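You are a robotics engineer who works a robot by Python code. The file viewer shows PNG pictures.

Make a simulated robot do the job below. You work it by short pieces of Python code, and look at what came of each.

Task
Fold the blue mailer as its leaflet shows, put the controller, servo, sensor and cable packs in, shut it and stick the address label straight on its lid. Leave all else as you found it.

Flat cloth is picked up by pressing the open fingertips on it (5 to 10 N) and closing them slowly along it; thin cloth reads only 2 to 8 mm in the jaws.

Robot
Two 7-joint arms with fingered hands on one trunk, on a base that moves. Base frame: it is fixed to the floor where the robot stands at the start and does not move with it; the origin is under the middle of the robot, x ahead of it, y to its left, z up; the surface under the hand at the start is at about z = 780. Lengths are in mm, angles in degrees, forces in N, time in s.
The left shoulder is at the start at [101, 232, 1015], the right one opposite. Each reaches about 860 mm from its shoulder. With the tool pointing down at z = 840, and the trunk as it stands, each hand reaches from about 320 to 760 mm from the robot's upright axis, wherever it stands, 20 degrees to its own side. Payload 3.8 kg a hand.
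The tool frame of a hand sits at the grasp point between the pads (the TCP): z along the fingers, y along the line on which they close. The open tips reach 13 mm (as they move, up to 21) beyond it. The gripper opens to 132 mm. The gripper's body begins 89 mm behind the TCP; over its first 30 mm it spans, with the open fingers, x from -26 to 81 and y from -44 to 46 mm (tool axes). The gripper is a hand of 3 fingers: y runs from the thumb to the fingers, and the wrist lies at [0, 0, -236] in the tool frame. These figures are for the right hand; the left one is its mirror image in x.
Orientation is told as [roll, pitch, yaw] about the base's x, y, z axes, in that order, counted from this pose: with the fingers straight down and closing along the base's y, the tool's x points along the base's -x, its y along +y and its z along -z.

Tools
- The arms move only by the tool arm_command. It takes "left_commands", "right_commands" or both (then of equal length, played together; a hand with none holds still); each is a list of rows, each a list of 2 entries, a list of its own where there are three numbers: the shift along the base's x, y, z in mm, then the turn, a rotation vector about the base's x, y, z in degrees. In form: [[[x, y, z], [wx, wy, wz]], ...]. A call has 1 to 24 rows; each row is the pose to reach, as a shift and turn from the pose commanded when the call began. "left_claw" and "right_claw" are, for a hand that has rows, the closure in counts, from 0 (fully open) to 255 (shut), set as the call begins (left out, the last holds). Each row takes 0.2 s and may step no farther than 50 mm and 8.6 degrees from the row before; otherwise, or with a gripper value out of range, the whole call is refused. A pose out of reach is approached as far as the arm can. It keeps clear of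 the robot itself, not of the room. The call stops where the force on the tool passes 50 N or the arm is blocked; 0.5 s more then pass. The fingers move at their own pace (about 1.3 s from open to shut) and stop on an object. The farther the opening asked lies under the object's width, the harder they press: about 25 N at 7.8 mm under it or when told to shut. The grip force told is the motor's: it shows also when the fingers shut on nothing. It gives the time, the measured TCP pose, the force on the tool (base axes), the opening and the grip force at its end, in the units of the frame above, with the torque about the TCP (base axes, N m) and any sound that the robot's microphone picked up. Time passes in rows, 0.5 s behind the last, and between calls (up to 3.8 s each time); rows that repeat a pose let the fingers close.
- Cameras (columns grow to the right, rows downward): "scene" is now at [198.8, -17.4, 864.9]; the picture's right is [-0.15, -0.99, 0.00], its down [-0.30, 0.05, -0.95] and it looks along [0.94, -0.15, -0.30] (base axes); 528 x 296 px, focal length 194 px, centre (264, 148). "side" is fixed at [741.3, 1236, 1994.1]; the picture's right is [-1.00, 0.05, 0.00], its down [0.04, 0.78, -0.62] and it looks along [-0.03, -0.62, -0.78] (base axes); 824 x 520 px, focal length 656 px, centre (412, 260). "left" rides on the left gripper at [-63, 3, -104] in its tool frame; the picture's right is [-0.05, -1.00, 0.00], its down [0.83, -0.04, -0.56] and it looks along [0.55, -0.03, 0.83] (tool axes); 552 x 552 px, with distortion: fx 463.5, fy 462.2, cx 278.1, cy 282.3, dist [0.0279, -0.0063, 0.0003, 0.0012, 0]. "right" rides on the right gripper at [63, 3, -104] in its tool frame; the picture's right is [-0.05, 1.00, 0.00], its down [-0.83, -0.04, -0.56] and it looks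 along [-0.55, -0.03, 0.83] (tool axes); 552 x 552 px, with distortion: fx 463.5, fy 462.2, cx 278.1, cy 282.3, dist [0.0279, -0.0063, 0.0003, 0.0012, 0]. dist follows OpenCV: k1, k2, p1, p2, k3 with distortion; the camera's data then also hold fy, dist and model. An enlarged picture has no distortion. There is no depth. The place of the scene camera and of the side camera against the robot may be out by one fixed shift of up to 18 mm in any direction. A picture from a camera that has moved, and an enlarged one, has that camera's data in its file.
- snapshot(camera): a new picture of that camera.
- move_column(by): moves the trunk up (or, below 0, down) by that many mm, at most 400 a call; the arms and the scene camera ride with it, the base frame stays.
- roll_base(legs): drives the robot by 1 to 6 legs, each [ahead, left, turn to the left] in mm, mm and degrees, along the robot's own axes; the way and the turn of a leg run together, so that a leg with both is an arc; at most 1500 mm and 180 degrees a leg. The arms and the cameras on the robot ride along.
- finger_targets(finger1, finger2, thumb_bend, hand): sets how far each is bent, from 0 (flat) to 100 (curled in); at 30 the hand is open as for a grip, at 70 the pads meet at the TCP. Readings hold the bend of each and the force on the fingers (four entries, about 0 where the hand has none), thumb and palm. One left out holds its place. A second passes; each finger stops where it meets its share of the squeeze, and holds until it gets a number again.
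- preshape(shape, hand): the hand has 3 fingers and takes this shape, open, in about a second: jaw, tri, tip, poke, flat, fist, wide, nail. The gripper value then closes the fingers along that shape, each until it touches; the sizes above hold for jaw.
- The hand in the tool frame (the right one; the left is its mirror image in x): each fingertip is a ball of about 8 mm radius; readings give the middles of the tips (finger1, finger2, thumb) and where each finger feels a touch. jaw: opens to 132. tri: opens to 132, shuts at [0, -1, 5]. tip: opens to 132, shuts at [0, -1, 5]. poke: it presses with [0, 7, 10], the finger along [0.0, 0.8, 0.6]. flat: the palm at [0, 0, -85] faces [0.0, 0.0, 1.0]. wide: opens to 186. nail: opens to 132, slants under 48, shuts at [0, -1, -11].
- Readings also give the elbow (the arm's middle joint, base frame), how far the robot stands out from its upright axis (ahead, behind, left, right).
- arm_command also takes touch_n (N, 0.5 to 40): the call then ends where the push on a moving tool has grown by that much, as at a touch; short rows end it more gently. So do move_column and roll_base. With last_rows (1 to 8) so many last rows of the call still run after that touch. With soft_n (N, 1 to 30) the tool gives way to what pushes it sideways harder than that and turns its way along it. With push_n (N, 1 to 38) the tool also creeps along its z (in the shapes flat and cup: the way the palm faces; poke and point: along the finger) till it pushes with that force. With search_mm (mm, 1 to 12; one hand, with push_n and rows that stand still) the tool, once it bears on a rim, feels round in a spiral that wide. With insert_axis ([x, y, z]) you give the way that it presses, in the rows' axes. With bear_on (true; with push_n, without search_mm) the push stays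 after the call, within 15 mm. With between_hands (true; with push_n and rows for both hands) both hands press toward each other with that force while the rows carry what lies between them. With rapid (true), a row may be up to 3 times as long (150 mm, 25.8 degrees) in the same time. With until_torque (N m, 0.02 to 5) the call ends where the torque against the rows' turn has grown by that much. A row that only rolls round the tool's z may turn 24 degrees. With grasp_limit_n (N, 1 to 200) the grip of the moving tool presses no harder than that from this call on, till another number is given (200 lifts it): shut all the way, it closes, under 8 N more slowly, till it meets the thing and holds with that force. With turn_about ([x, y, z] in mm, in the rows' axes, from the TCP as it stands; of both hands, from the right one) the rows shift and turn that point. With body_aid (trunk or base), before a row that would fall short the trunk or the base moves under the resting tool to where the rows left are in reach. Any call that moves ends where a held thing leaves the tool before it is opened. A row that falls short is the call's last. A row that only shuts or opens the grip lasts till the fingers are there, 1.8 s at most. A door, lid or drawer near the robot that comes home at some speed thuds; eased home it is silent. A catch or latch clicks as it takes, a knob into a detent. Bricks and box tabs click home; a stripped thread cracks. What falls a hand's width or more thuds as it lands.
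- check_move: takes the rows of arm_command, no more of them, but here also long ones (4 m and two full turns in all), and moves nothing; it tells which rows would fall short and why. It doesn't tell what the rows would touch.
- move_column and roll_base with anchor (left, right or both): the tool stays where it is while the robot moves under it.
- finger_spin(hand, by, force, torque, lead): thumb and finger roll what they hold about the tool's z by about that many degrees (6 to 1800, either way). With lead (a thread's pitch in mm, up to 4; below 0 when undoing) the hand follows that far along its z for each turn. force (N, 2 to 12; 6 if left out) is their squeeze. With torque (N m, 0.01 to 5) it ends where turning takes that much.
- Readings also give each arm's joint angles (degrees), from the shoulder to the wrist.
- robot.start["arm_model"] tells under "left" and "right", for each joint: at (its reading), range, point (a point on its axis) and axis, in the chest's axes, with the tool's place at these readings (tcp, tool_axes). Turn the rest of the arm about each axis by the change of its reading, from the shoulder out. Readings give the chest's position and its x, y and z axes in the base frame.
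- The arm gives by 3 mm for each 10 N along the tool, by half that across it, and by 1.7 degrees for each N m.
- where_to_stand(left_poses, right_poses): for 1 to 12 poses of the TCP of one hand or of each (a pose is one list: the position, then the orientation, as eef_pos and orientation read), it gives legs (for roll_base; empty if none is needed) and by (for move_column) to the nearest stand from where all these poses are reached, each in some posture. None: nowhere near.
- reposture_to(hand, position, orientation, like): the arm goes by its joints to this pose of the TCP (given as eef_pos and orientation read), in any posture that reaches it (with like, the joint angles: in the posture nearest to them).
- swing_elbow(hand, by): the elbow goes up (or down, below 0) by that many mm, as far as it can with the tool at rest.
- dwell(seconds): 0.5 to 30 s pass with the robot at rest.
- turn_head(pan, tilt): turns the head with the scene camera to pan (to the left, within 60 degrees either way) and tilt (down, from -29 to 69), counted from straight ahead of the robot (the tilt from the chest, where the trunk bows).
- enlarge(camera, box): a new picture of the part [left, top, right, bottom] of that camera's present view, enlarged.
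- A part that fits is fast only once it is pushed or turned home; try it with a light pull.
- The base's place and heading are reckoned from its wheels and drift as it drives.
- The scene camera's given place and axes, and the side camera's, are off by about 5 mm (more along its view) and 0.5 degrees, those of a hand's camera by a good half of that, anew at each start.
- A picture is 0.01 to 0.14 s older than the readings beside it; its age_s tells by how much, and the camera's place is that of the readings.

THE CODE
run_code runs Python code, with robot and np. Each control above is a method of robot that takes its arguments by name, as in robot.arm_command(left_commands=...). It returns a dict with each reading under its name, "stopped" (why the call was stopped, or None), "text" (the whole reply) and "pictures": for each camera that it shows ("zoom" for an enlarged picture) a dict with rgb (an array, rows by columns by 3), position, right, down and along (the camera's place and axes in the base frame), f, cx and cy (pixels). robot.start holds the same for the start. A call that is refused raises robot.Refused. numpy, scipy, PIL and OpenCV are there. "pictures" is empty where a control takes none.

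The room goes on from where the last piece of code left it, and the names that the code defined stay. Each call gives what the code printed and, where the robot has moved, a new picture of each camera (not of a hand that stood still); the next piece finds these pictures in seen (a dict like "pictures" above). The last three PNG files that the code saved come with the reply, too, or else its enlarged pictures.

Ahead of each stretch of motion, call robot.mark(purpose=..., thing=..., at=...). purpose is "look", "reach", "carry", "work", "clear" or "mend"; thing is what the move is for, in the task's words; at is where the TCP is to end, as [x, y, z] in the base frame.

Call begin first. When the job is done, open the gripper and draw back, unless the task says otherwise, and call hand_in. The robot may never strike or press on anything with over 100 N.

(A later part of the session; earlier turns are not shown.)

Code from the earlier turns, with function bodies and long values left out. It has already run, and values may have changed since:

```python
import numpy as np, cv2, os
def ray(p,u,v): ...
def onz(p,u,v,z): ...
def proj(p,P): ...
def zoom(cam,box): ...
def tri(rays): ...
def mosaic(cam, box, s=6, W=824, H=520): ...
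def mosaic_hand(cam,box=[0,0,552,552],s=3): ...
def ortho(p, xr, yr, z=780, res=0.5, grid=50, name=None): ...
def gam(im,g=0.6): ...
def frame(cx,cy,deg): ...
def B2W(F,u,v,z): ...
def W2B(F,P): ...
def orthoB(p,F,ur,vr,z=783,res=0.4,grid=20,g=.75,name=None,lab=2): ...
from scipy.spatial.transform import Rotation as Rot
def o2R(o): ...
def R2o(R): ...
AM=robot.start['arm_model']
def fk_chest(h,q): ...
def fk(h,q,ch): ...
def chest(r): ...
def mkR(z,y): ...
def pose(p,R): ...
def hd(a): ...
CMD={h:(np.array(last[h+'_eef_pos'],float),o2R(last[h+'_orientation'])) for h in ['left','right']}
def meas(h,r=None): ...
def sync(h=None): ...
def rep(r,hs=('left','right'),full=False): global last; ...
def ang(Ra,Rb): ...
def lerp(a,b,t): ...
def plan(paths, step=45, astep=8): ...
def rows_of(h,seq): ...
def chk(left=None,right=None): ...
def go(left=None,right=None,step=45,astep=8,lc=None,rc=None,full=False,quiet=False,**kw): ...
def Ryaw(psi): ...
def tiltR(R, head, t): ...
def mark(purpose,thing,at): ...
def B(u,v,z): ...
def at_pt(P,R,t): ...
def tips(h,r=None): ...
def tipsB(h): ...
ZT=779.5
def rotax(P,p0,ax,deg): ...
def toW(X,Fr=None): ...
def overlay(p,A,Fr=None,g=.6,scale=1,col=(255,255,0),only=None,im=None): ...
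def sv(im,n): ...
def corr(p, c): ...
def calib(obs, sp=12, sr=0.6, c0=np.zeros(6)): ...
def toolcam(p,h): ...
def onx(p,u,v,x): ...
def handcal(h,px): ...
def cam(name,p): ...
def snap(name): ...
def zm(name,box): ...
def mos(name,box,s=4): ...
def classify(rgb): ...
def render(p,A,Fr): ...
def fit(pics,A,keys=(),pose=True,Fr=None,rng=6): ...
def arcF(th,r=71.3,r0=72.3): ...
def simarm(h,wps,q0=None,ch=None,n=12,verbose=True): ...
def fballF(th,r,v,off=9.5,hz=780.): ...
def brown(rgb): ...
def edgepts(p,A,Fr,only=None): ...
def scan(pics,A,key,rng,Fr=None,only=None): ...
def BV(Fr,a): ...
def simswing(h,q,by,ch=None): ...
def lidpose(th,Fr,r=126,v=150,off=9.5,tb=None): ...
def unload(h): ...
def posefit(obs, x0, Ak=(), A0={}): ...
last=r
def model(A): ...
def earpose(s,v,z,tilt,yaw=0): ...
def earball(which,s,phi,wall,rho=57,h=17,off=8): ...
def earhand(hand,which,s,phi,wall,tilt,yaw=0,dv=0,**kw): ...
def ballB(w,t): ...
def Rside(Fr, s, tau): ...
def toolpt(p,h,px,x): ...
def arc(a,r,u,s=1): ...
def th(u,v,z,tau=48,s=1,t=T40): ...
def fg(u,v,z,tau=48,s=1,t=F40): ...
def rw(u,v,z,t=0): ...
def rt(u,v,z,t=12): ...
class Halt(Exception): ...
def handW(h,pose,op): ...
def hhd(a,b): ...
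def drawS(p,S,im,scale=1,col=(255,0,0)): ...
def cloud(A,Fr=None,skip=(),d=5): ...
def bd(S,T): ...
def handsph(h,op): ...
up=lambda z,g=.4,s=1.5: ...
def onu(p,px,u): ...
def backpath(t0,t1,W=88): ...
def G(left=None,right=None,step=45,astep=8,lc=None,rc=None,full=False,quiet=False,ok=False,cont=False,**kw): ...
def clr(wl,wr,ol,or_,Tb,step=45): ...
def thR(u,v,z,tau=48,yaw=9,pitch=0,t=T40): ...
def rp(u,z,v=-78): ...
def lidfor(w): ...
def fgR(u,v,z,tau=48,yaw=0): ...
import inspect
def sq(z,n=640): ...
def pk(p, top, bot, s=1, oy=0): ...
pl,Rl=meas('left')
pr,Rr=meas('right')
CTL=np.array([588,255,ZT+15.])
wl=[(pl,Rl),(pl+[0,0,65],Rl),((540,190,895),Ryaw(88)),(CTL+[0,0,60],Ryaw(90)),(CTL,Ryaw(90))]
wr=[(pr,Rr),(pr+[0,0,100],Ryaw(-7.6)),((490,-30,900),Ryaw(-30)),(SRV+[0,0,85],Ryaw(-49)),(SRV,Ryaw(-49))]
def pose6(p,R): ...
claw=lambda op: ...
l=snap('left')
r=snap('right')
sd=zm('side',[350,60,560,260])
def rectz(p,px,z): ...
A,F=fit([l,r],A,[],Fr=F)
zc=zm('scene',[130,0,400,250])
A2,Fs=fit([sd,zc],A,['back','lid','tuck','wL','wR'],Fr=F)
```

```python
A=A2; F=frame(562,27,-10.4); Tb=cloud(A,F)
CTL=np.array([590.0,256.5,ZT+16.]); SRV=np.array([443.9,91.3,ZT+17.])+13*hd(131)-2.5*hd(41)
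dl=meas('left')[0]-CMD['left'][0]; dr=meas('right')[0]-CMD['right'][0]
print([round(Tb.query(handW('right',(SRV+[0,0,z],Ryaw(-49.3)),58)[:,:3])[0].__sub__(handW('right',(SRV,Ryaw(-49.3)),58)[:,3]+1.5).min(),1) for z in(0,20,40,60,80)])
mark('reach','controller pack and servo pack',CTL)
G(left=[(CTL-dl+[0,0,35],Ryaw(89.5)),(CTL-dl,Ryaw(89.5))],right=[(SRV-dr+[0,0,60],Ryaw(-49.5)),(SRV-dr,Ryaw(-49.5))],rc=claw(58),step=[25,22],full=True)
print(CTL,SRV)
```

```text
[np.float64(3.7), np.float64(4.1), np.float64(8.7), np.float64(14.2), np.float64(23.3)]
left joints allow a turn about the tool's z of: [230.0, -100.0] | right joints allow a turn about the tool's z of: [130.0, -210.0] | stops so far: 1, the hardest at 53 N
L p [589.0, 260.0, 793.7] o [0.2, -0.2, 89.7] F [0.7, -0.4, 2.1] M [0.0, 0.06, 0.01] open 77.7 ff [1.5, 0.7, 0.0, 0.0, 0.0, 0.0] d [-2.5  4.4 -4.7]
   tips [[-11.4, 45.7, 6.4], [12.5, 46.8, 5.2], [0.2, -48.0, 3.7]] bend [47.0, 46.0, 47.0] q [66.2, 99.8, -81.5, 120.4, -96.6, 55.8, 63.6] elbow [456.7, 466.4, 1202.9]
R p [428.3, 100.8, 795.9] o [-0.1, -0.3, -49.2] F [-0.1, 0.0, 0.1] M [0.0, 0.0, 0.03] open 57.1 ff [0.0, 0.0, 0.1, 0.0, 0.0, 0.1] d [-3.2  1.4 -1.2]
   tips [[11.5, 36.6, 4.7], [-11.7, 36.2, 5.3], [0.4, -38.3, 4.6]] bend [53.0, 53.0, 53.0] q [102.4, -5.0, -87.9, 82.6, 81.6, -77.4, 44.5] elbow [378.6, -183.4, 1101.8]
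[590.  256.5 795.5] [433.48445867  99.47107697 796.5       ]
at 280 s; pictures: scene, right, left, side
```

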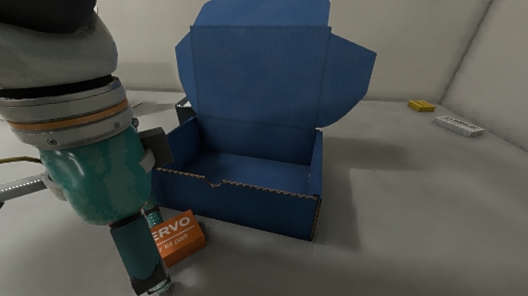

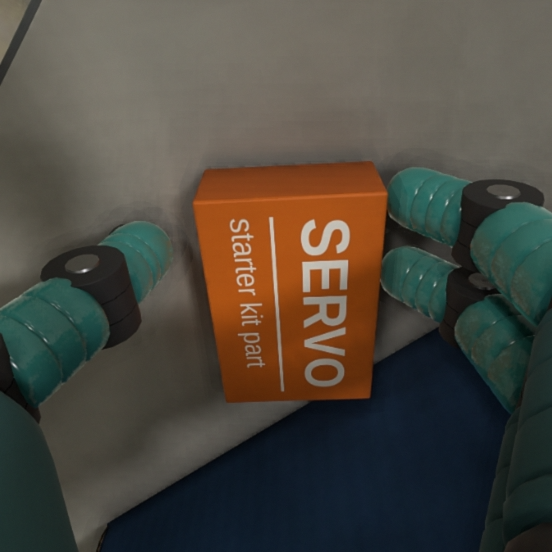

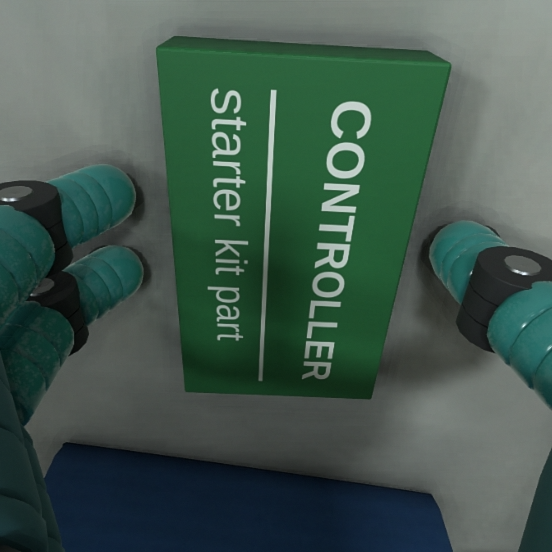

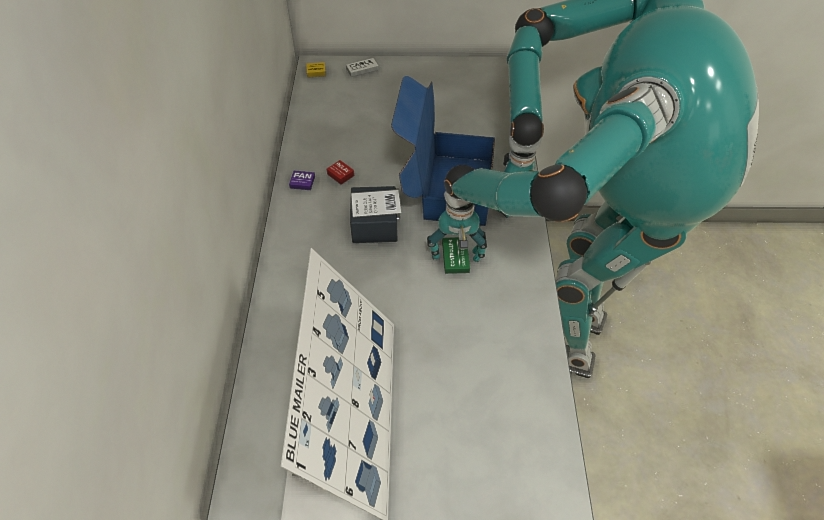

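```python
pl=CMD['left'][0]+[0,0,3]; pr=CMD['right'][0]
mark('reach','controller pack and servo pack',CTL)
G(left=[(pl,None)]*3,right=[(pr,None)]*3,lc=255,rc=255,grasp_limit_n=12,full=True)
zl=meas('left')[0][2]; zr=meas('right')[0][2]; print(zl,zr)
assert 50<last['left_opening']<62 and 40<last['right_opening']<50
mark('carry','controller pack',(585,215,900))
wl=[(pl+[0,0,70],Ryaw(100)),((588,215,900),Ryaw(130))]
wr=[(pr+[-3,0,90],Ryaw(-45)),((440,-70,905),Ryaw(-15))]
clr(wl,wr,57,46,Tb)
G(left=wl,right=wr,step=40,full=True)
```

```text
left joints allow a turn about the tool's z of: [230.0, -100.0] | right joints allow a turn about the tool's z of: [130.0, -210.0] | stops so far: 1, the hardest at 53 N
L p [590.7, 258.1, 797.0] o [0.1, -0.1, 89.6] F [-0.4, 0.6, 0.7] M [0.01, 0.01, 0.02] open 55.4 ff [0.7, 0.7, 0.0, 0.0, 1.3, 0.1] d [-0.8  2.5 -4.4]
   tips [[-11.6, 35.7, 5.7], [11.7, 36.2, 6.5], [-0.1, -36.1, 4.4]] bend [53.0, 53.0, 53.0] q [66.3, 99.9, -81.3, 120.5, -96.4, 56.0, 63.5] elbow [457.5, 466.1, 1204.4]
R p [428.6, 101.0, 796.1] o [-0.1, -0.3, -49.2] F [0.6, 0.3, -0.1] M [0.04, 0.05, -0.02] open 42.4 ff [1.9, 1.9, 0.0, 0.1, 3.7, 0.1] d [-2.9  1.6 -1. ]
   tips [[12.1, 29.2, 5.4], [-12.1, 30.2, 5.3], [0.2, -30.1, 4.3]] bend [57.0, 57.0, 57.0] q [102.5, -4.9, -87.8, 82.7, 81.6, -77.4, 44.5] elbow [375.9, -183.9, 1102.4]
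797.0 796.1
[(98, 33, 12), (96, 56, 21), (96, 74, 37), (116, 62, 34), (139, 53, 32), (161, 45, 33), (186, 40, 35)]
left joints allow a turn about the tool's z of: [270.0, -60.0] | right joints allow a turn about the tool's z of: [170.0, -170.0] | stops so far: 1, the hardest at 53 N
L p [586.9, 216.9, 893.6] o [0.0, 0.0, 130.1] F [0.1, -0.1, -0.5] M [0.01, -0.02, 0.01] open 52.7 ff [5.8, 5.4, 0.0, 0.1, 11.2, 0.0] d [-1.1  1.9 -6.4]
   tips [[-12.0, 33.9, 4.8], [11.9, 34.2, 5.4], [-0.4, -35.1, 4.4]] bend [54.0, 54.0, 54.0] q [74.9, 102.9, -71.2, 126.5, -86.3, 70.7, 107.3] elbow [449.9, 461.2, 1225.7]
R p [438.0, -71.0, 905.6] o [0.0, -0.3, -14.5] F [-0.8, 0.4, -0.9] M [0.04, -0.01, -0.01] open 42.4 ff [5.4, 5.0, 0.0, 0.0, 10.3, 0.0] d [-2.  -1.   0.6]
   tips [[12.1, 29.2, 5.4], [-12.6, 29.1, 4.9], [0.1, -28.6, 2.9]] bend [58.0, 57.0, 57.0] q [104.6, 28.3, -78.5, 110.1, 89.3, -84.8, 3.9] elbow [350.3, -356.8, 1168.8]
at 284 s; pictures: scene, right, left, side
```

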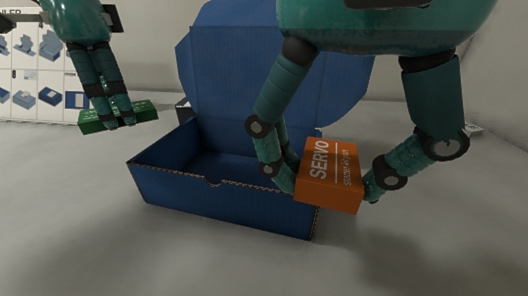

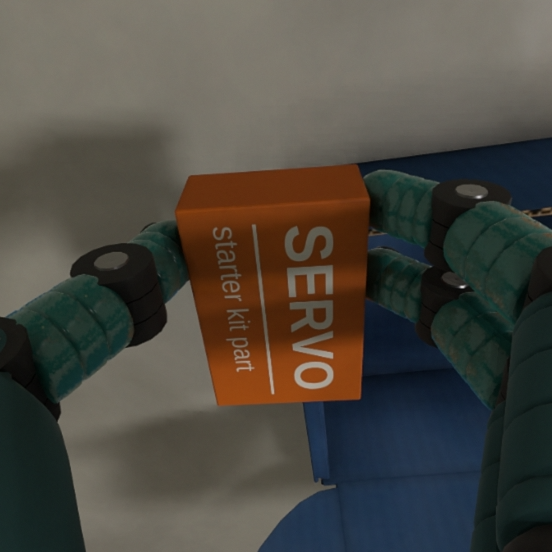

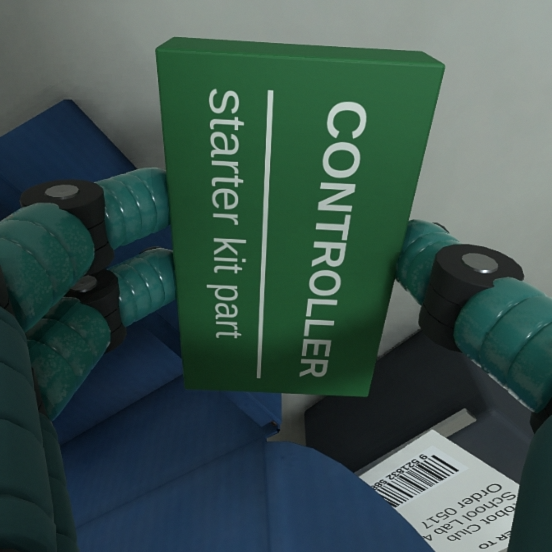

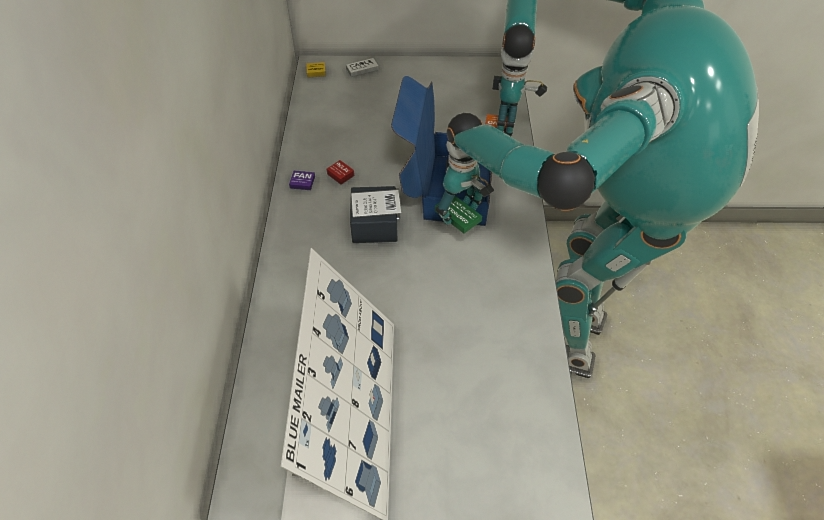

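```python
RL=Ryaw(169.6)
wl=[(B(12,34,905),RL),(B(14,34,835),RL)]
clr(wl,None,53,43,Tb); chk(wl)
mark('carry','controller pack',B(14,34,800))
G(left=wl,step=[40,35],full=True)
print(W2B(F,meas('left')[0]))
```

```text
[(160, 30, 36), (135, 32, 36), (107, 32, 36), (86, 35, 36), (76, 44, 36), (80, 30, 36), (73, 16, 36)]
chk: every row is in reach
left joints allow a turn about the tool's z of: [340.0, 0.0] | stops so far: 1, the hardest at 53 N
L p [579.4, 58.3, 827.7] o [0.2, 0.0, 169.5] F [0.1, -1.1, -0.7] M [-0.01, -0.01, 0.03] open 52.7 ff [5.8, 5.4, 0.1, 0.1, 11.2, 0.1] d [-2.5  0.4 -7.3]
   tips [[-12.0, 33.9, 4.8], [11.9, 34.2, 5.4], [-0.4, -35.1, 4.4]] bend [54.0, 54.0, 54.0] q [79.8, 70.8, -76.7, 117.2, -99.1, 75.1, 169.5] elbow [550.4, 344.8, 1141.6]
R p [437.9, -70.6, 905.4] o [-0.1, -0.4, -14.6] F [-0.2, -0.2, 0.4] M [-0.04, -0.01, 0.02] open 42.4 ff [5.3, 5.0, 0.1, 0.1, 10.3, 0.0] d [-2.1 -0.6  0.4]
   tips [[12.1, 29.2, 5.4], [-12.6, 29.1, 4.9], [0.1, -28.6, 2.9]] bend [58.0, 57.0, 57.0] q [104.0, 28.0, -78.9, 109.7, 89.1, -84.5, 3.7] elbow [352.5, -354.1, 1171.2]
[ 11.46389435  33.92682016 827.7       ]
at 286 s; pictures: scene, left, side
```

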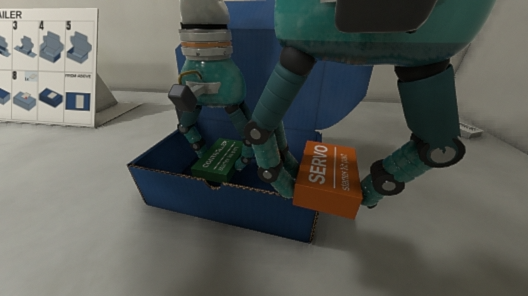

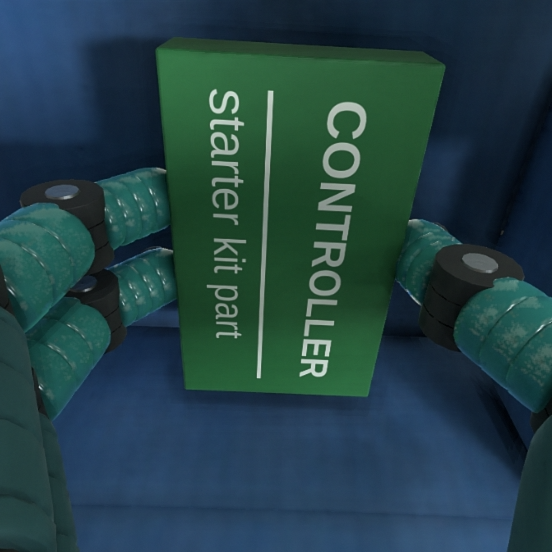

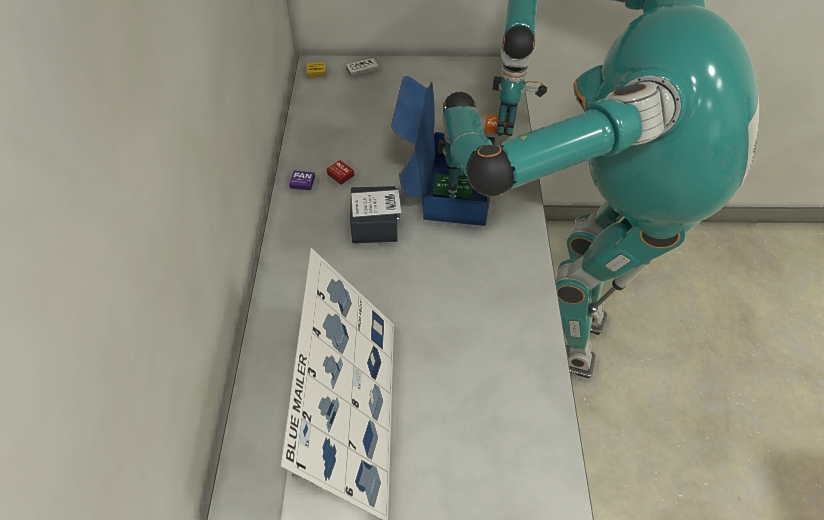

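```python
dl=meas('left')[0]-CMD['left'][0]
P=B(14,36.5,800.0)-dl
G(left=[(P,RL)],step=14,quiet=True); print(W2B(F,meas('left')[0]))
if meas('left')[0][2]>802 and last['left_wrist_force'][2]<1:
    P=P-[0,0,meas('left')[0][2]-800]; G(left=[(P,RL)],quiet=True)
mark('clear','controller pack',B(14,34,900))
G(left=[(P,RL),(B(14,34,830)-dl,RL),(B(12,34,898)-dl,RL)],lc=claw(64),step=[40,30,45],quiet=True)
```

```text
left joints allow a turn about the tool's z of: [340.0, 0.0] | stops so far: 1, the hardest at 53 N
L p [583.2, 59.6, 801.4] o [0.2, 0.0, 169.5] F [-0.1, 0.4, 0.1] M [0.01, 0.01, 0.0] open 52.7 ff [5.7, 5.4, 0.1, 0.0, 11.2, 0.1] d [-1.7 -0.4 -5.9]
[ 14.96679105  35.89143583 801.4       ]
left joints allow a turn about the tool's z of: [340.0, 0.0] | stops so far: 1, the hardest at 53 N
L p [580.1, 56.1, 899.9] o [0.2, 0.1, 169.5] F [-0.1, 0.1, 1.0] M [0.03, -0.05, -0.02] open 63.5 ff [0.0, 0.0, 0.0, 0.0, 0.0, 0.0] d [-2.3 -1.8 -5.4]
at 289 s; pictures: scene, left, side
```

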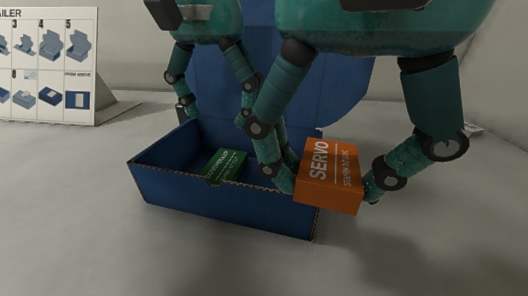

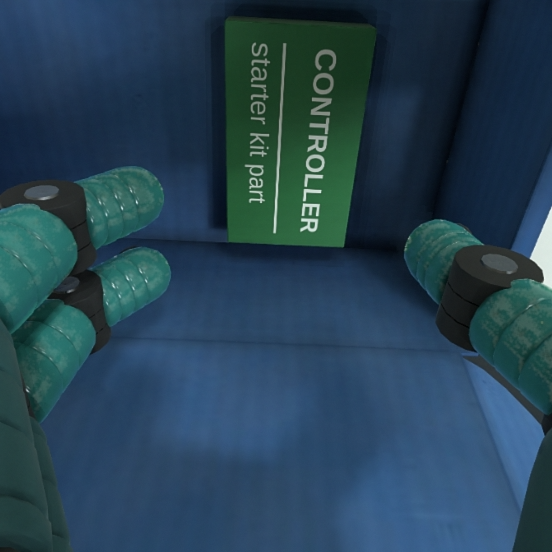

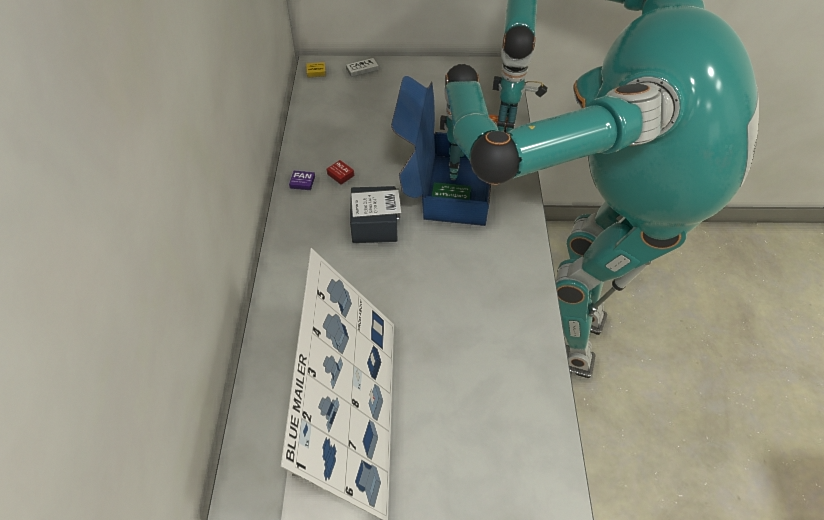

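```python
l=snap('left'); C=rectz(l,[(225,19),(376,28),(345,247),(228,242)],ZT+3+17.5); print([W2B(F,c).round(1) for c in C])
RR=Ryaw(-10.4)
wl=[((530,170,915),Ryaw(150)),((470,250,935),Ryaw(110)),((470,250,935),Ryaw(110))]
wr=[(B(-50,-75,905),RR),(B(0,-40,900),RR),(B(0,-40,828),RR)]
clr(wl,wr,64,43,Tb); chk(wl,wr)
mark('carry','servo pack',B(0,-40,800))
G(left=wl,right=wr,step=[40,40,36])
print(W2B(F,meas('right')[0]))
```

```text
c [584.4  61.7 800. ] len [58.1, 97.1, 59.1, 97.4] ang [79.2, -10.0, -100.4, 169.4]
[array([-33.1,   9. , 800. ]), array([-32.7,  67.1, 800. ]), array([ 64.4,  67.8, 800. ]), array([ 64.4,   8.7, 800. ])]
[(52, 37, 34), (58, 44, 34), (76, 44, 34), (90, 48, 35), (113, 55, 37), (140, 70, 40), (163, 89, 44), (179, 111, 48), (180, 111, 23), (182, 111, 10)]
chk: every row is in reach
left joints allow a turn about the tool's z of: [260.0, -80.0] | right joints allow a turn about the tool's z of: [190.0, -150.0] | stops so far: 1, the hardest at 53 N
L p [468.1, 252.5, 930.5] o [0.1, 0.1, 110.1] F [0.0, 0.3, -0.3] M [0.0, 0.01, -0.03] open 63.6 ff [0.1, 0.0, 0.0, 0.1, 0.0, 0.1] d [-1.9  2.5 -4.5]
R p [552.2, -16.5, 829.2] o [0.0, -0.2, -10.3] F [0.4, -0.5, -1.0] M [-0.01, -0.02, -0.02] open 42.4 ff [5.3, 5.0, 0.1, 0.0, 10.4, 0.0] d [-2.6 -4.2  1.2]
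[ -1.7864176 -44.5544466 829.2      ]
at 293 s; pictures: scene, right, left, side
```

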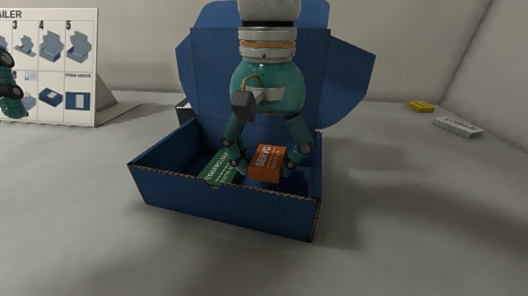

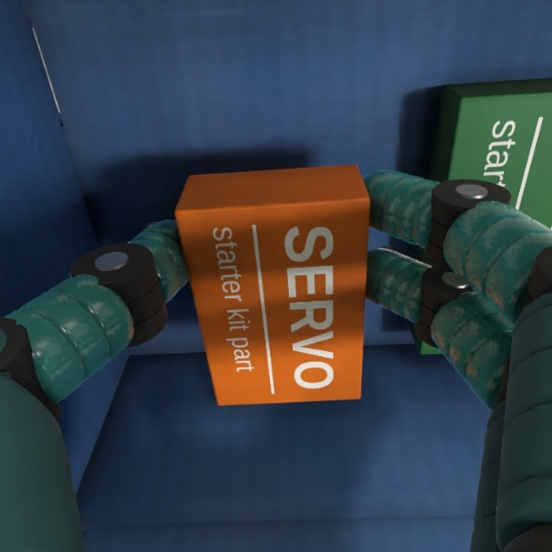

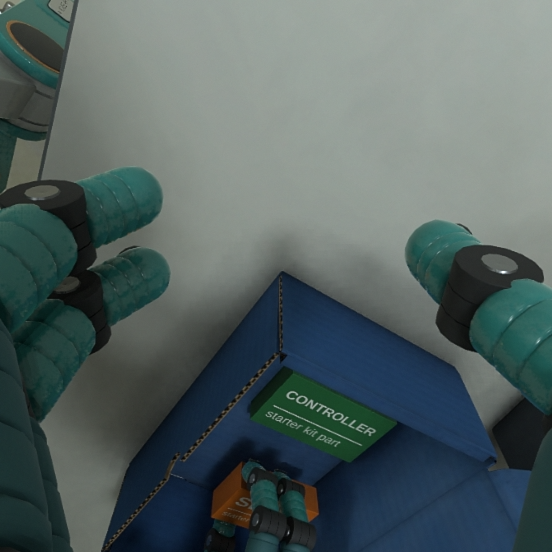

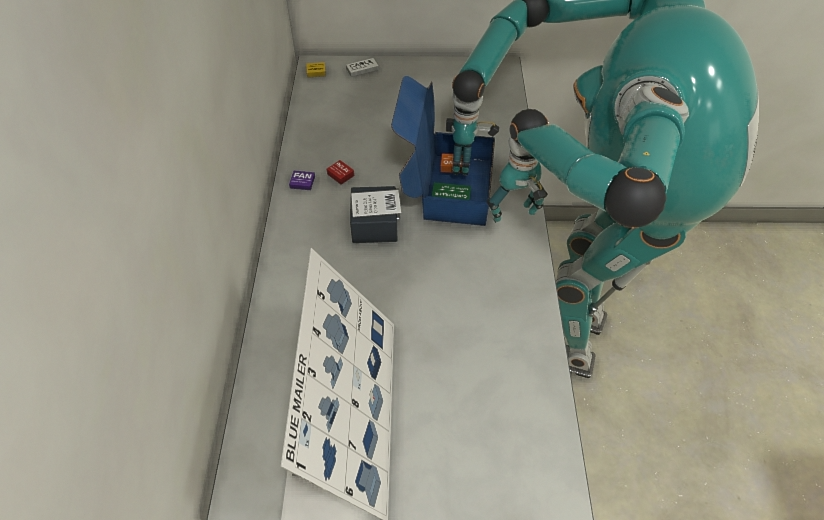

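```python
dr=meas('right')[0]-CMD['right'][0]
P=B(0,-40.5,799.0)-dr
G(right=[(B(0,-41,815)-dr,RR),(P,RR)],step=14,quiet=True); print(W2B(F,meas('right')[0]))
if meas('right')[0][2]>801.5 and last['right_wrist_force'][2]<0.8:
    P=P-[0,0,meas('right')[0][2]-799.5]; G(right=[(P,RR)],quiet=True)
mark('clear','servo pack',B(0,-39,900))
G(right=[(P,RR),(B(0,-39,830)-dr,RR),(B(-2,-39,898)-dr,RR)],rc=claw(52),step=[40,30,45],quiet=True,full=True)
```

```text
right joints allow a turn about the tool's z of: [190.0, -150.0] | stops so far: 1, the hardest at 53 N
R p [556.1, -10.2, 799.0] o [0.0, -0.1, -10.2] F [-0.9, -0.1, 0.4] M [-0.03, -0.02, 0.01] open 42.4 ff [5.3, 5.1, 0.0, 0.0, 10.4, 0.0] d [-1.2 -1.5  1.2]
[  0.91224053 -37.65392167 799.        ]
right joints allow a turn about the tool's z of: [190.0, -150.0] | stops so far: 1, the hardest at 53 N
R p [553.1, -7.6, 897.7] o [0.1, -0.2, -10.4] F [0.4, -0.5, 0.3] M [0.0, -0.02, -0.03] open 51.1 ff [0.1, 0.0, 0.0, 0.0, 0.1, 0.0] d [-2.5 -0.8  0.9]
   tips [[11.8, 33.1, 4.5], [-11.8, 33.0, 5.0], [0.1, -34.1, 4.0]] bend [55.0, 55.0, 54.0] q [107.1, 9.2, -77.6, 72.6, 89.7, -85.4, -18.8] elbow [382.2, -251.1, 1156.7]
at 296 s; pictures: scene, right, side
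```

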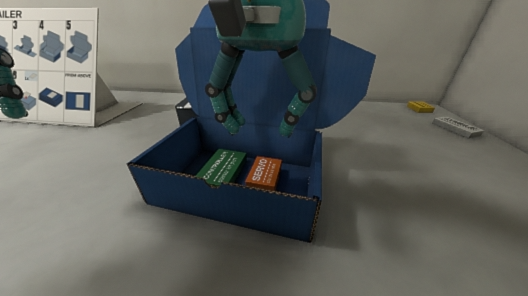

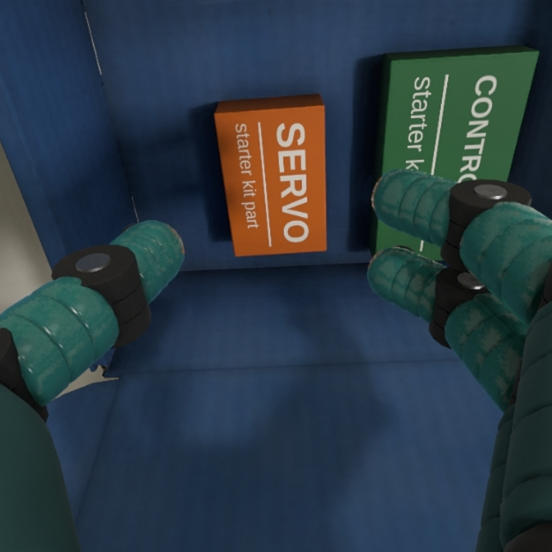

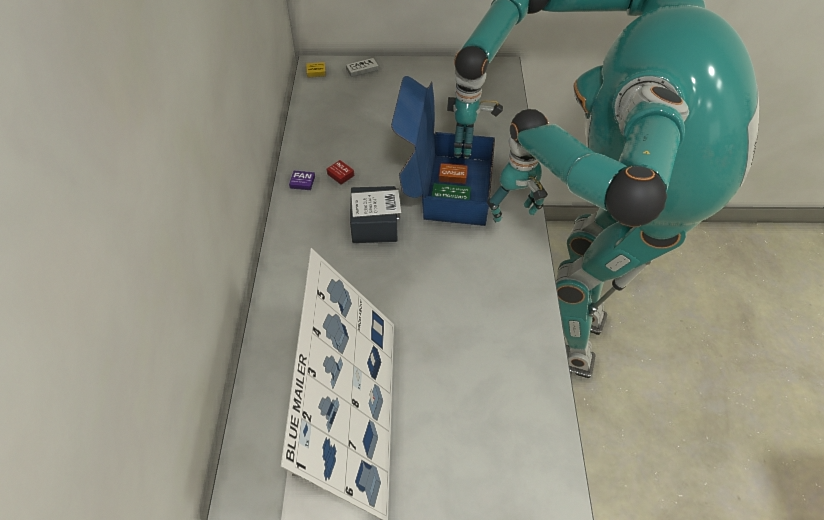

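```python
r=snap('right'); C=rectz(r,[(215,109),(326,105),(326,251),(234,256)],ZT+3+20); print([W2B(F,c).round(1) for c in C])
def stand(r):
    if r.get('legs') is None: return None
    x,y,h=last['robot x, y, heading']
    for a,b,t in r['legs']:
        c,s=np.cos(np.radians(h)),np.sin(np.radians(h)); x+=c*a-s*b; y+=s*a+c*b; h+=t
    return round(x),round(y),round(h),r['by'],r['legs']
for x in(900,1000,1050,1100,1150,1200,1300):
    r=robot.where_to_stand(right_poses=[pose6((x,-100,795),Ryaw(0))]); print(x,stand(r))
print(r['text'])
for t in(0,8,15,22,30):
    ps=[pose6((951,-486,795),tiltR(Ryaw(4.5),184.5,t)),pose6((951,-486,860),tiltR(Ryaw(4.5),184.5,t)),pose6((810,-494,795),Ryaw(21)),pose6(B(15,-38,820),tiltR(RR,169.6,t)),pose6(B(15,38,820),RR),pose6(B(15,38,900),RR)]
    print(t,stand(robot.where_to_stand(right_poses=ps)))
print(robot.start['chest position'] if 'chest position' in robot.start else robot.start.keys(), robot.start['stands out'])
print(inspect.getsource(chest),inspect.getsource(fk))
```

```text
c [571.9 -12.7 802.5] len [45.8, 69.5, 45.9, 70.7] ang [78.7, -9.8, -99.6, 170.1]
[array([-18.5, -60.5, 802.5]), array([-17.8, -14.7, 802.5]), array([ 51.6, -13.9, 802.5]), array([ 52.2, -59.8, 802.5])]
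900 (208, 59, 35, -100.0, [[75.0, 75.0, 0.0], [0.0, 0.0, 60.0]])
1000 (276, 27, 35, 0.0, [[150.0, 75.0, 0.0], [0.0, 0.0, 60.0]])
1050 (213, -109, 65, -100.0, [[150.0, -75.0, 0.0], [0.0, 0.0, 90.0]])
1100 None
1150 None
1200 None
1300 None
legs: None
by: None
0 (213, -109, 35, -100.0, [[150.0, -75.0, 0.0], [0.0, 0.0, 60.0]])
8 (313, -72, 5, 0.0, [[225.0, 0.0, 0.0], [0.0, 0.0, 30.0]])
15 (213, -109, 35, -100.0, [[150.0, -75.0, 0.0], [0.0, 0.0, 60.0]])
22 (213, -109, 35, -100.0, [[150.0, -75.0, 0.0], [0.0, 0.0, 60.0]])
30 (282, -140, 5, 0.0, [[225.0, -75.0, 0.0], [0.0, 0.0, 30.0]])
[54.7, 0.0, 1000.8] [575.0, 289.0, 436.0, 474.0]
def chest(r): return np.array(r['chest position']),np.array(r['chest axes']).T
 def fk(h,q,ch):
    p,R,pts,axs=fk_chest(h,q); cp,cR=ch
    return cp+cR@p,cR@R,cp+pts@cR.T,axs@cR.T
at 296 s; pictures: scene, side
```

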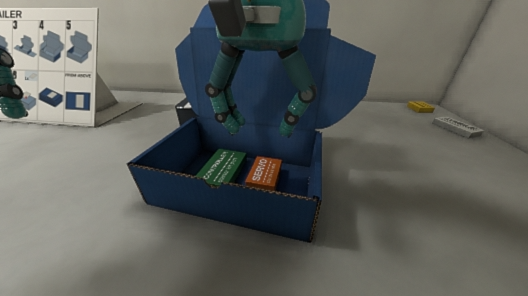

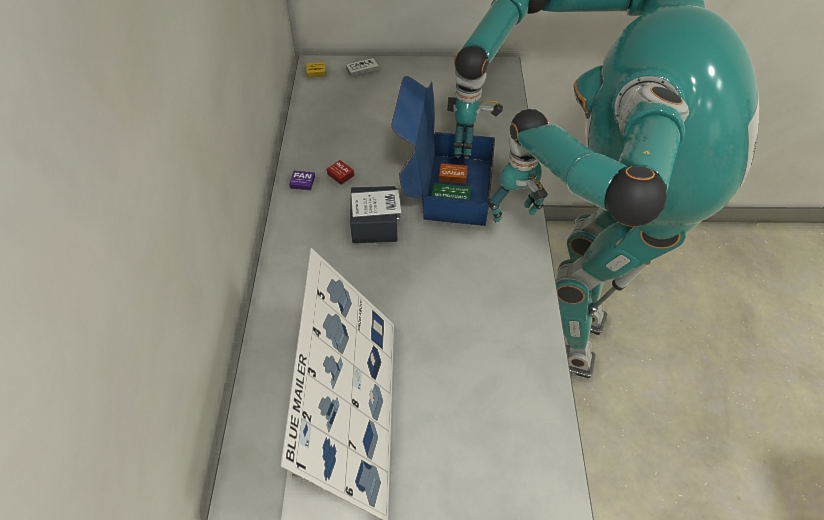

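```python
s0=snap('side'); bx,by,bh=last['robot x, y, heading']; fw=hd(bh); lf=hd(bh+90); b0=np.array([bx,by,0])
def onlat(px,lat):
    o,d=ray(s0,*px); t=(lat-(o-b0)@lf)/(d@lf); P=o+t*d-b0; return np.round([P@fw,P@lf,P[2]])
for n,px in (('hip',(661,240)),('knee',(571,294)),('ankle',(578,363)),('toe',(568,372))):
    print(n,[onlat(px,l) for l in(100,140,180)])
for n,px in (('belly',(592,185)),('belly2',(605,215)),('belly3',(588,140)),('rknee',(580,245))): print(n,[onlat(px,l) for l in(-100,-50,0,50)])
z=zm('side',[500,0,824,400]); sv(up(z,.7,1.6),'a.png')
```

```text
hip [array([-114.,  100.,  707.]), array([-108.,  140.,  748.]), array([-101.,  180.,  789.])]
knee [array([ 56., 100., 378.]), array([ 57., 140., 430.]), array([ 58., 180., 481.])]
ankle [array([-38., 100.,  23.]), array([-35., 140.,  86.]), array([-31., 180., 149.])]
toe [array([-18., 100., -54.]), array([-15., 140.,  12.]), array([-12., 180.,  77.])]
belly [array([  95., -100.,  641.]), array([ 94., -50., 688.]), array([ 93.,  -0., 734.]), array([ 93.,  50., 781.])]
belly2 [array([  32., -100.,  538.]), array([ 34., -50., 589.]), array([ 35.,   0., 639.]), array([ 37.,  50., 689.])]
belly3 [array([ 140., -100.,  797.]), array([138., -50., 838.]), array([136.,  -0., 879.]), array([134.,  50., 920.])]
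rknee [array([  75., -100.,  378.]), array([ 75., -50., 434.]), array([ 75.,   0., 490.]), array([ 75.,  50., 545.])]
at 296 s; pictures: a.png
```

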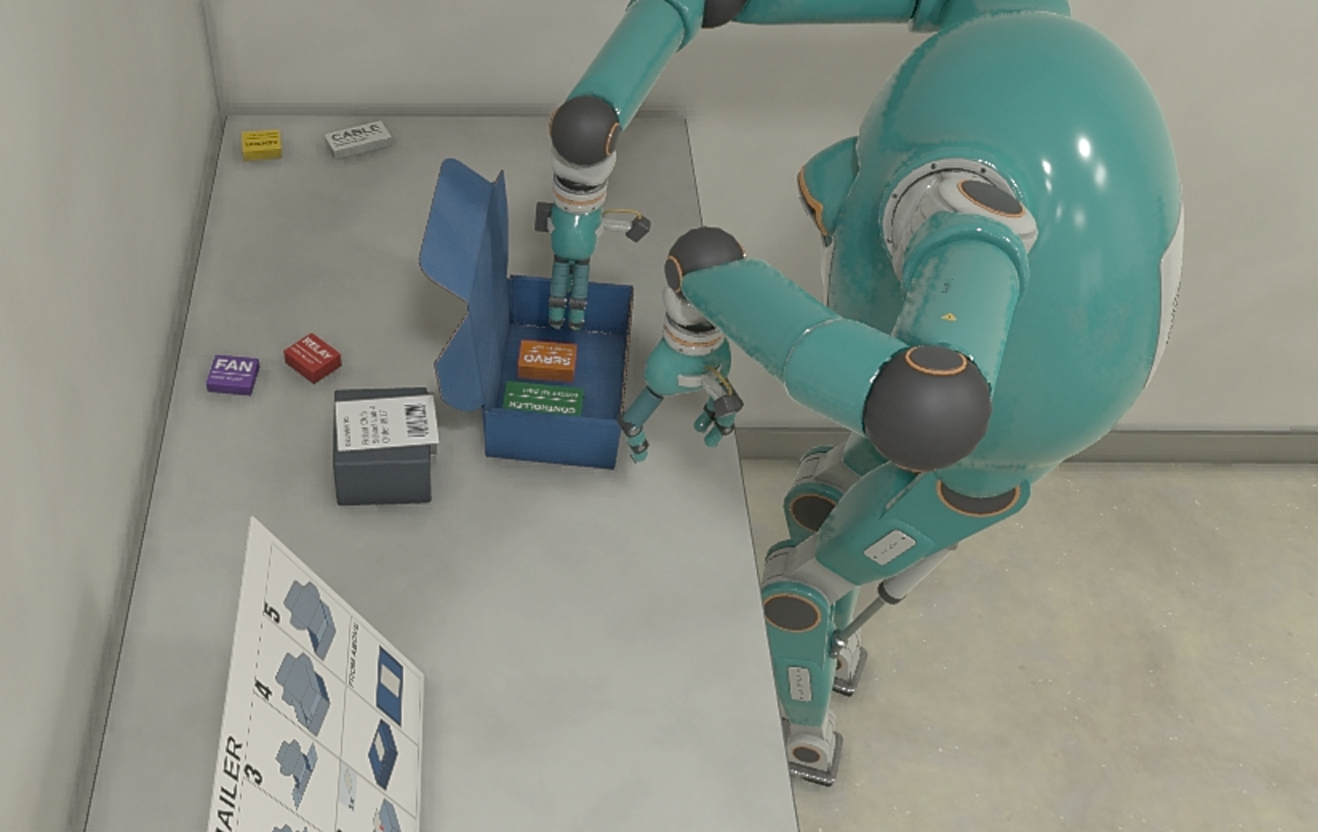

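```python
def chest_at(x,y,h,r=None):
    r=r or last; cp,cR=chest(r); bx,by,bh=r['robot x, y, heading']; Rz=Rot.from_euler('z',h-bh,degrees=True).as_matrix()
    return np.array([x,y,0])+Rz@(cp-[bx,by,0]),Rz@cR
def ikstep(h,q,ch,tp,tR,it=6):
    rg=np.array(AM[h]['range'])
    for _ in range(it):
        p,R,pts,axs=fk(h,q,ch); e=np.r_[(tp-p)/300,Rot.from_matrix(tR@R.T).as_rotvec()]
        J=np.vstack([np.cross(axs,p-pts).T/300,axs.T]); Wt=np.ones(7)
        for k in range(3):
            Jw=J*Wt; dq=Wt*(Jw.T@np.linalg.solve(Jw@Jw.T+1e-4*np.eye(6),e)); qn=q+np.degrees(dq)
            bad=(qn<rg[:,0])|(qn>rg[:,1])
            if not bad.any(): break
            Wt[bad]=0
        q=np.clip(qn,rg[:,0],rg[:,1])
    return q
def swing(h,q,ch,by):
    p0,R0,pts,_=fk(h,q,ch); z0=pts[3][2]; rg=np.array(AM[h]['range'])
    for i in range(200):
        p,R,pts,axs=fk(h,q,ch)
        if (pts[3][2]-z0)*np.sign(by)>=abs(by): break
        J=np.vstack([np.cross(axs,p-pts).T/300,axs.T]); n=np.linalg.svd(J)[2][-1]
        g=(np.cross(axs[:3],pts[3]-pts[:3])[:,2]@n[:3]); 
        if abs(g)<3: break
        qn=q+n*np.sign(g*by)*1.5
        if ((qn<rg[:,0]+2)|(qn>rg[:,1]-2)).any(): break
        q=ikstep(h,qn,ch,p0,R0,2)
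    return q
wally=lambda x:-555-(x-200)*45/800
def run(h,q,ch,wps,Tb=None,verbose=True,n=10):
    p,R,_,_=fk(h,q,ch); cur=(p,R); res=[]
    for w in wps:
        w=(np.array(w[0],float),cur[1] if w[1] is None else w[1]); mw=1e9; me=0; mb=1e9
        for t in np.linspace(0,1,n+1)[1:]:
            tp,tR=lerp(cur,w,t); q=ikstep(h,q,ch,tp,tR); p,R,pts,_=fk(h,q,ch)
            mw=min(mw,pts[3][1]-55-wally(pts[3][0])); me=max(me,np.linalg.norm(p-tp)+3*ang(R,tR))
            if Tb is not None:
                S=np.array([np.r_[pts[3]+(pts[5]-pts[3])*s,48] for s in np.linspace(0,1,7)]); mb=min(mb,(Tb.query(S[:,:3])[0]-S[:,3]).min())
        cur=w; res.append((mw,me,mb))
        if verbose: print(w[0].round(),'wall',round(mw),'err',round(me,1),'forearm',round(min(mb,999)),'q',q.round(),'el',pts[3].round())
    return q,np.array(res)
def anchor_sim(h,q,st,n=12):
    b0=np.array(last['robot x, y, heading']); p,R,_,_=fk(h,q,chest(last))
    for t in np.linspace(0,1,n+1)[1:]: q=ikstep(h,q,chest_at(*(b0+(np.array(st)-b0)*t)),p,R)
    return q
SEN=np.array([951,-486,797.]);CAB=np.array([810,-494,795.])
def tour(t):
    Rs=tiltR(Ryaw(4.5),184.5,t); Rb=tiltR(RR,169.6,t)
    out=lambda R:[((535,-150,905),R),((600,-275,900),R)]
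    return out(RR)+[(SEN+[-60,25,75],Rs),(SEN,Rs),(SEN+[-60,25,75],Rs)]+out(Rb)[::-1]+[(B(15,-38,900),Rb),(B(15,-38,820),Rb),(B(10,-38,900),Rb)]+out(RR)+[(CAB+[-10,10,70],Ryaw(21)),(CAB,Ryaw(21)),(CAB+[-10,10,70],Ryaw(21))]+out(RR)[::-1]+[(B(10,38,900),RR),(B(15,38,817),RR)]
q0=np.array(last['right_joint angles'])
st=(140,-240,33); ch=chest_at(*st); q=anchor_sim('right',q0,st); print(q.round(),fk('right',q,ch)[2].round()[[0,1,3,5]])
q=swing('right',q,ch,200); print(q.round(),fk('right',q,ch)[2].round()[[3]])
run('right',q,ch,tour(14),Tb);
```

```text
[ 99.  39. -77.  94.  89. -85.  29.] [[ 260. -370. 1148.]
 [ 315. -408. 1164.]
 [ 620. -298. 1162.]
 [ 553.   -8. 1135.]]
[ 145.   20. -145.   93.  157.  -38.   -4.] [[ 490. -202. 1353.]]
[ 535. -150.  905.] wall 209 err 0.0 forearm 125 q [ 150.   41. -147.  124.  125.  -29.   17.] el [ 530. -309. 1395.]
[ 600. -275.  900.] wall 24 err 0.0 forearm 137 q [ 142.   77. -146.  129.  100.  -47.   12.] el [ 578. -497. 1336.]
[ 891. -461.  872.] wall -45 err 0.0 forearm 159 q [ 116.   87. -138.   75.  119.  -43.  -65.] el [ 591. -551. 1254.]
[ 951. -486.  797.] wall -23 err 0.0 forearm 325 q [  89.   73. -124.   42.  140.  -45.  -88.] el [ 626. -500. 1159.]
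[ 891. -461.  872.] wall -28 err 0.0 forearm 332 q [ 116.   87. -139.   75.  119.  -43.  -65.] el [ 592. -550. 1255.]
[ 600. -275.  900.] wall -56 err 0.0 forearm 157 q [ 137.   76. -138.  138.   76.  -56.   38.] el [ 587. -486. 1325.]
[ 535. -150.  905.] wall 52 err 0.0 forearm 154 q [ 135.   49. -123.  130.   89.  -57.   53.] el [ 583. -334. 1337.]
[570. -13. 900.] wall 197 err 0.0 forearm 150 q [ 128.   33. -115.   98.  102.  -61.   36.] el [ 566. -246. 1295.]
[570. -13. 820.] wall 277 err 0.0 forearm 110 q [ 121.   27. -119.   94.   95.  -55.   41.] el [ 569. -222. 1245.]
[565. -12. 900.] wall 277 err 0.0 forearm 114 q [ 128.   33. -115.   98.  102.  -61.   37.] el [ 565. -244. 1296.]
[ 535. -150.  905.] wall 137 err 0.0 forearm 137 q [ 129.   59. -119.  125.  101.  -54.   34.] el [ 605. -385. 1312.]
[ 600. -275.  900.] wall -7 err 0.0 forearm 137 q [ 129.   84. -128.  130.   96.  -57.   14.] el [ 587. -528. 1295.]
[ 800. -484.  865.] wall -83 err 0.0 forearm 161 q [ 115.   96. -132.   85.  115.  -57.  -80.] el [ 566. -593. 1252.]
[ 810. -494.  795.] wall -70 err 0.0 forearm 333 q [ 102.   89. -132.   78.  123.  -47.  -87.] el [ 592. -566. 1223.]
[ 800. -484.  865.] wall -73 err 0.0 forearm 333 q [ 115.   96. -132.   85.  115.  -57.  -80.] el [ 566. -593. 1252.]
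[ 600. -275.  900.] wall -82 err 0.0 forearm 153 q [ 130.   84. -130.  130.   96.  -57.   14.] el [ 586. -526. 1298.]
[ 535. -150.  905.] wall 10 err 0.0 forearm 137 q [ 130.   59. -120.  125.  102.  -53.   33.] el [ 603. -383. 1316.]
[579.  63. 900.] wall 157 err 0.0 forearm 118 q [ 120.   27. -108.   71.  118.  -66.   13.] el [ 566. -216. 1244.]
[584.  62. 817.] wall 306 err 0.0 forearm 60 q [ 112.   22. -111.   66.  114.  -60.   12.] el [ 565. -203. 1191.]
at 296 s; pictures: none, as the robot has not moved
```

```python
p0=robot.start['pictures']['scene']; sv(up(p0,.45,2.5),'a.png'); print(p0['position'],p0['along']); sc=snap('scene'); print(sc['position'],sc['along'])
```

```text
[198.8 -17.4 864.9] [ 0.9431 -0.1459 -0.2989]
[ 314.26533428  -34.1260318  1007.66006158] [ 0.84336959  0.07252371 -0.53251833]
at 296 s; pictures: a.png
```

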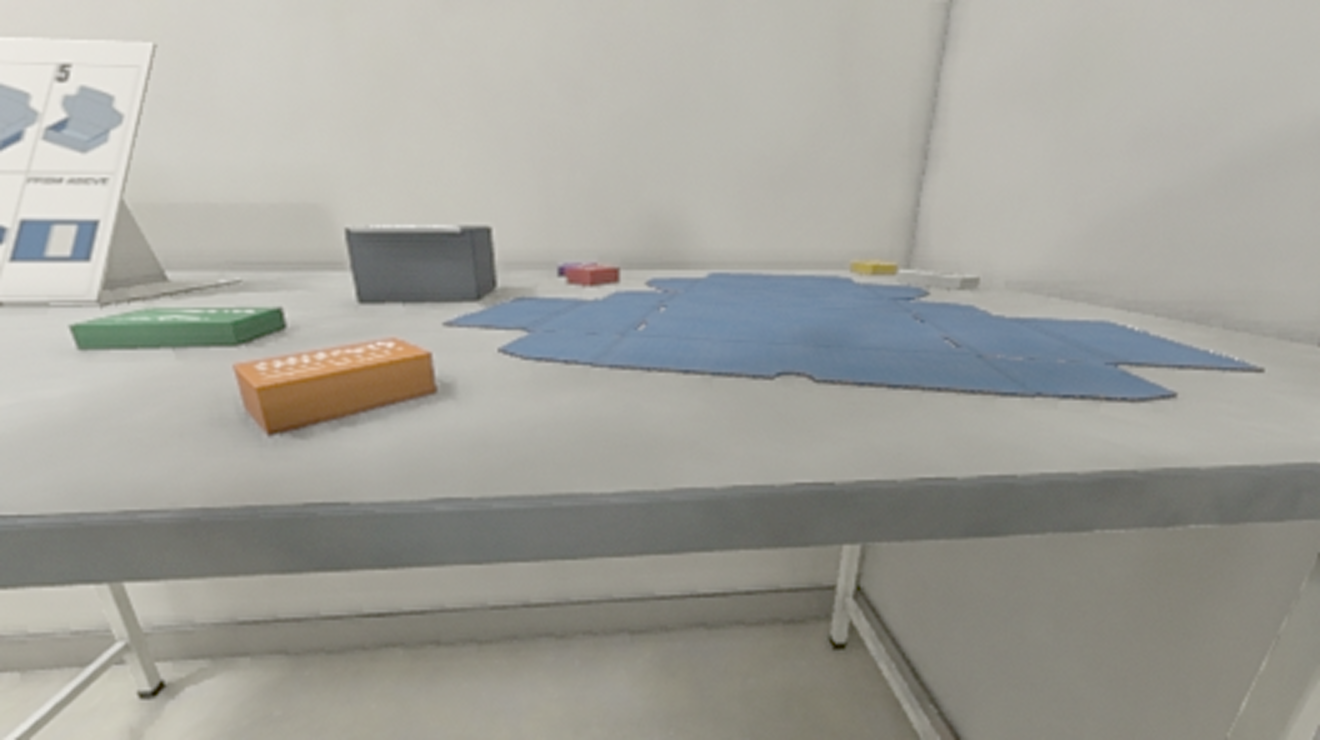

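```python
import time
def headc(st): return np.array([st[0],st[1],1020])+165*hd(st[2])
def tilt_needed(ch,lim=600):
    sh=fk('right',q0,ch)[2][1]
    for t in range(0,40,2):
        w=SEN+tiltR(Ryaw(4.5),184.5,t)@[0,0,-236]
        if np.linalg.norm(w-sh)<lim: return t
    return 99
t0=time.time(); res=[]
for x in(170,200,230):
  for y in(-70,-110,-150):
    for h in(10,22,35):
        st=(x,y,h); ch=chest_at(*st); t=tilt_needed(ch)
        if t>22: continue
        qa=anchor_sim('right',q0,st,5); q=swing('right',qa,ch,250)
        T=tour(t); _,r_=run('right',q,ch,T,None,False,4)
        hc=min((np.linalg.norm(handW('right',(np.array(w[0],float),w[1]),55)[:,:3]-headc(st),axis=1)-handsph('right',55)[:,3]-70).min() for w in T)
        print(st,'tilt',t,'wall',r_[:,0].min().round(),int(r_[:,0].argmin()),'err',r_[:,1].max().round(),int(r_[:,1].argmax()),'head',round(hc),'sh',fk('right',q,ch)[2][1].round())
print(time.time()-t0)
```

```text
(170, -70, 35) tilt 22 wall -24.0 2 err 397.0 8 head 60 sh [ 345. -231. 1179.]
(170, -110, 35) tilt 16 wall -54.0 5 err 416.0 18 head 69 sh [ 344. -271. 1180.]
(170, -150, 22) tilt 20 wall -49.0 12 err 199.0 7 head 21 sh [ 303. -347. 1181.]
(170, -150, 35) tilt 12 wall -75.0 12 err 154.0 7 head 62 sh [ 344. -311. 1180.]
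(200, -70, 22) tilt 20 wall -42.0 5 err 228.0 8 head 17 sh [ 332. -267. 1181.]
(200, -70, 35) tilt 12 wall -21.0 5 err 408.0 18 head 44 sh [ 374. -231. 1180.]
(200, -110, 22) tilt 16 wall -44.0 5 err 272.0 8 head 23 sh [ 332. -307. 1181.]
(200, -110, 35) tilt 8 wall -61.0 12 err 422.0 18 head 52 sh [ 374. -272. 1180.]
(200, -150, 10) tilt 22 wall -59.0 12 err 300.0 8 head -25 sh [ 288. -370. 1181.]
(200, -150, 22) tilt 12 wall -55.0 12 err 211.0 7 head 5 sh [ 332. -347. 1181.]
(200, -150, 35) tilt 4 wall -87.0 12 err 261.0 17 head 51 sh [ 373. -312. 1180.]
(230, -70, 10) tilt 20 wall -24.0 5 err 311.0 8 head -3 sh [ 317. -290. 1182.]
(230, -70, 22) tilt 10 wall -46.0 12 err 169.0 16 head 1 sh [ 361. -267. 1182.]
(230, -70, 35) tilt 4 wall 23.0 1 err 402.0 18 head 30 sh [ 403. -232. 1181.]
(230, -110, 10) tilt 16 wall -27.0 12 err 359.0 8 head -27 sh [ 317. -330. 1182.]
(230, -110, 22) tilt 8 wall -62.0 12 err 171.0 17 head 14 sh [ 361. -307. 1182.]
(230, -110, 35) tilt 0 wall -63.0 12 err 458.0 18 head 38 sh [ 403. -272. 1181.]
(230, -150, 10) tilt 14 wall -43.0 12 err 320.0 7 head -46 sh [ 318. -370. 1182.]
(230, -150, 22) tilt 4 wall -73.0 12 err 238.0 7 head -7 sh [ 361. -347. 1182.]
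(230, -150, 35) tilt 0 wall -95.0 12 err 473.0 18 head 35 sh [ 403. -312. 1181.]
27.381608724594116
at 296 s; pictures: none, as the robot has not moved
```

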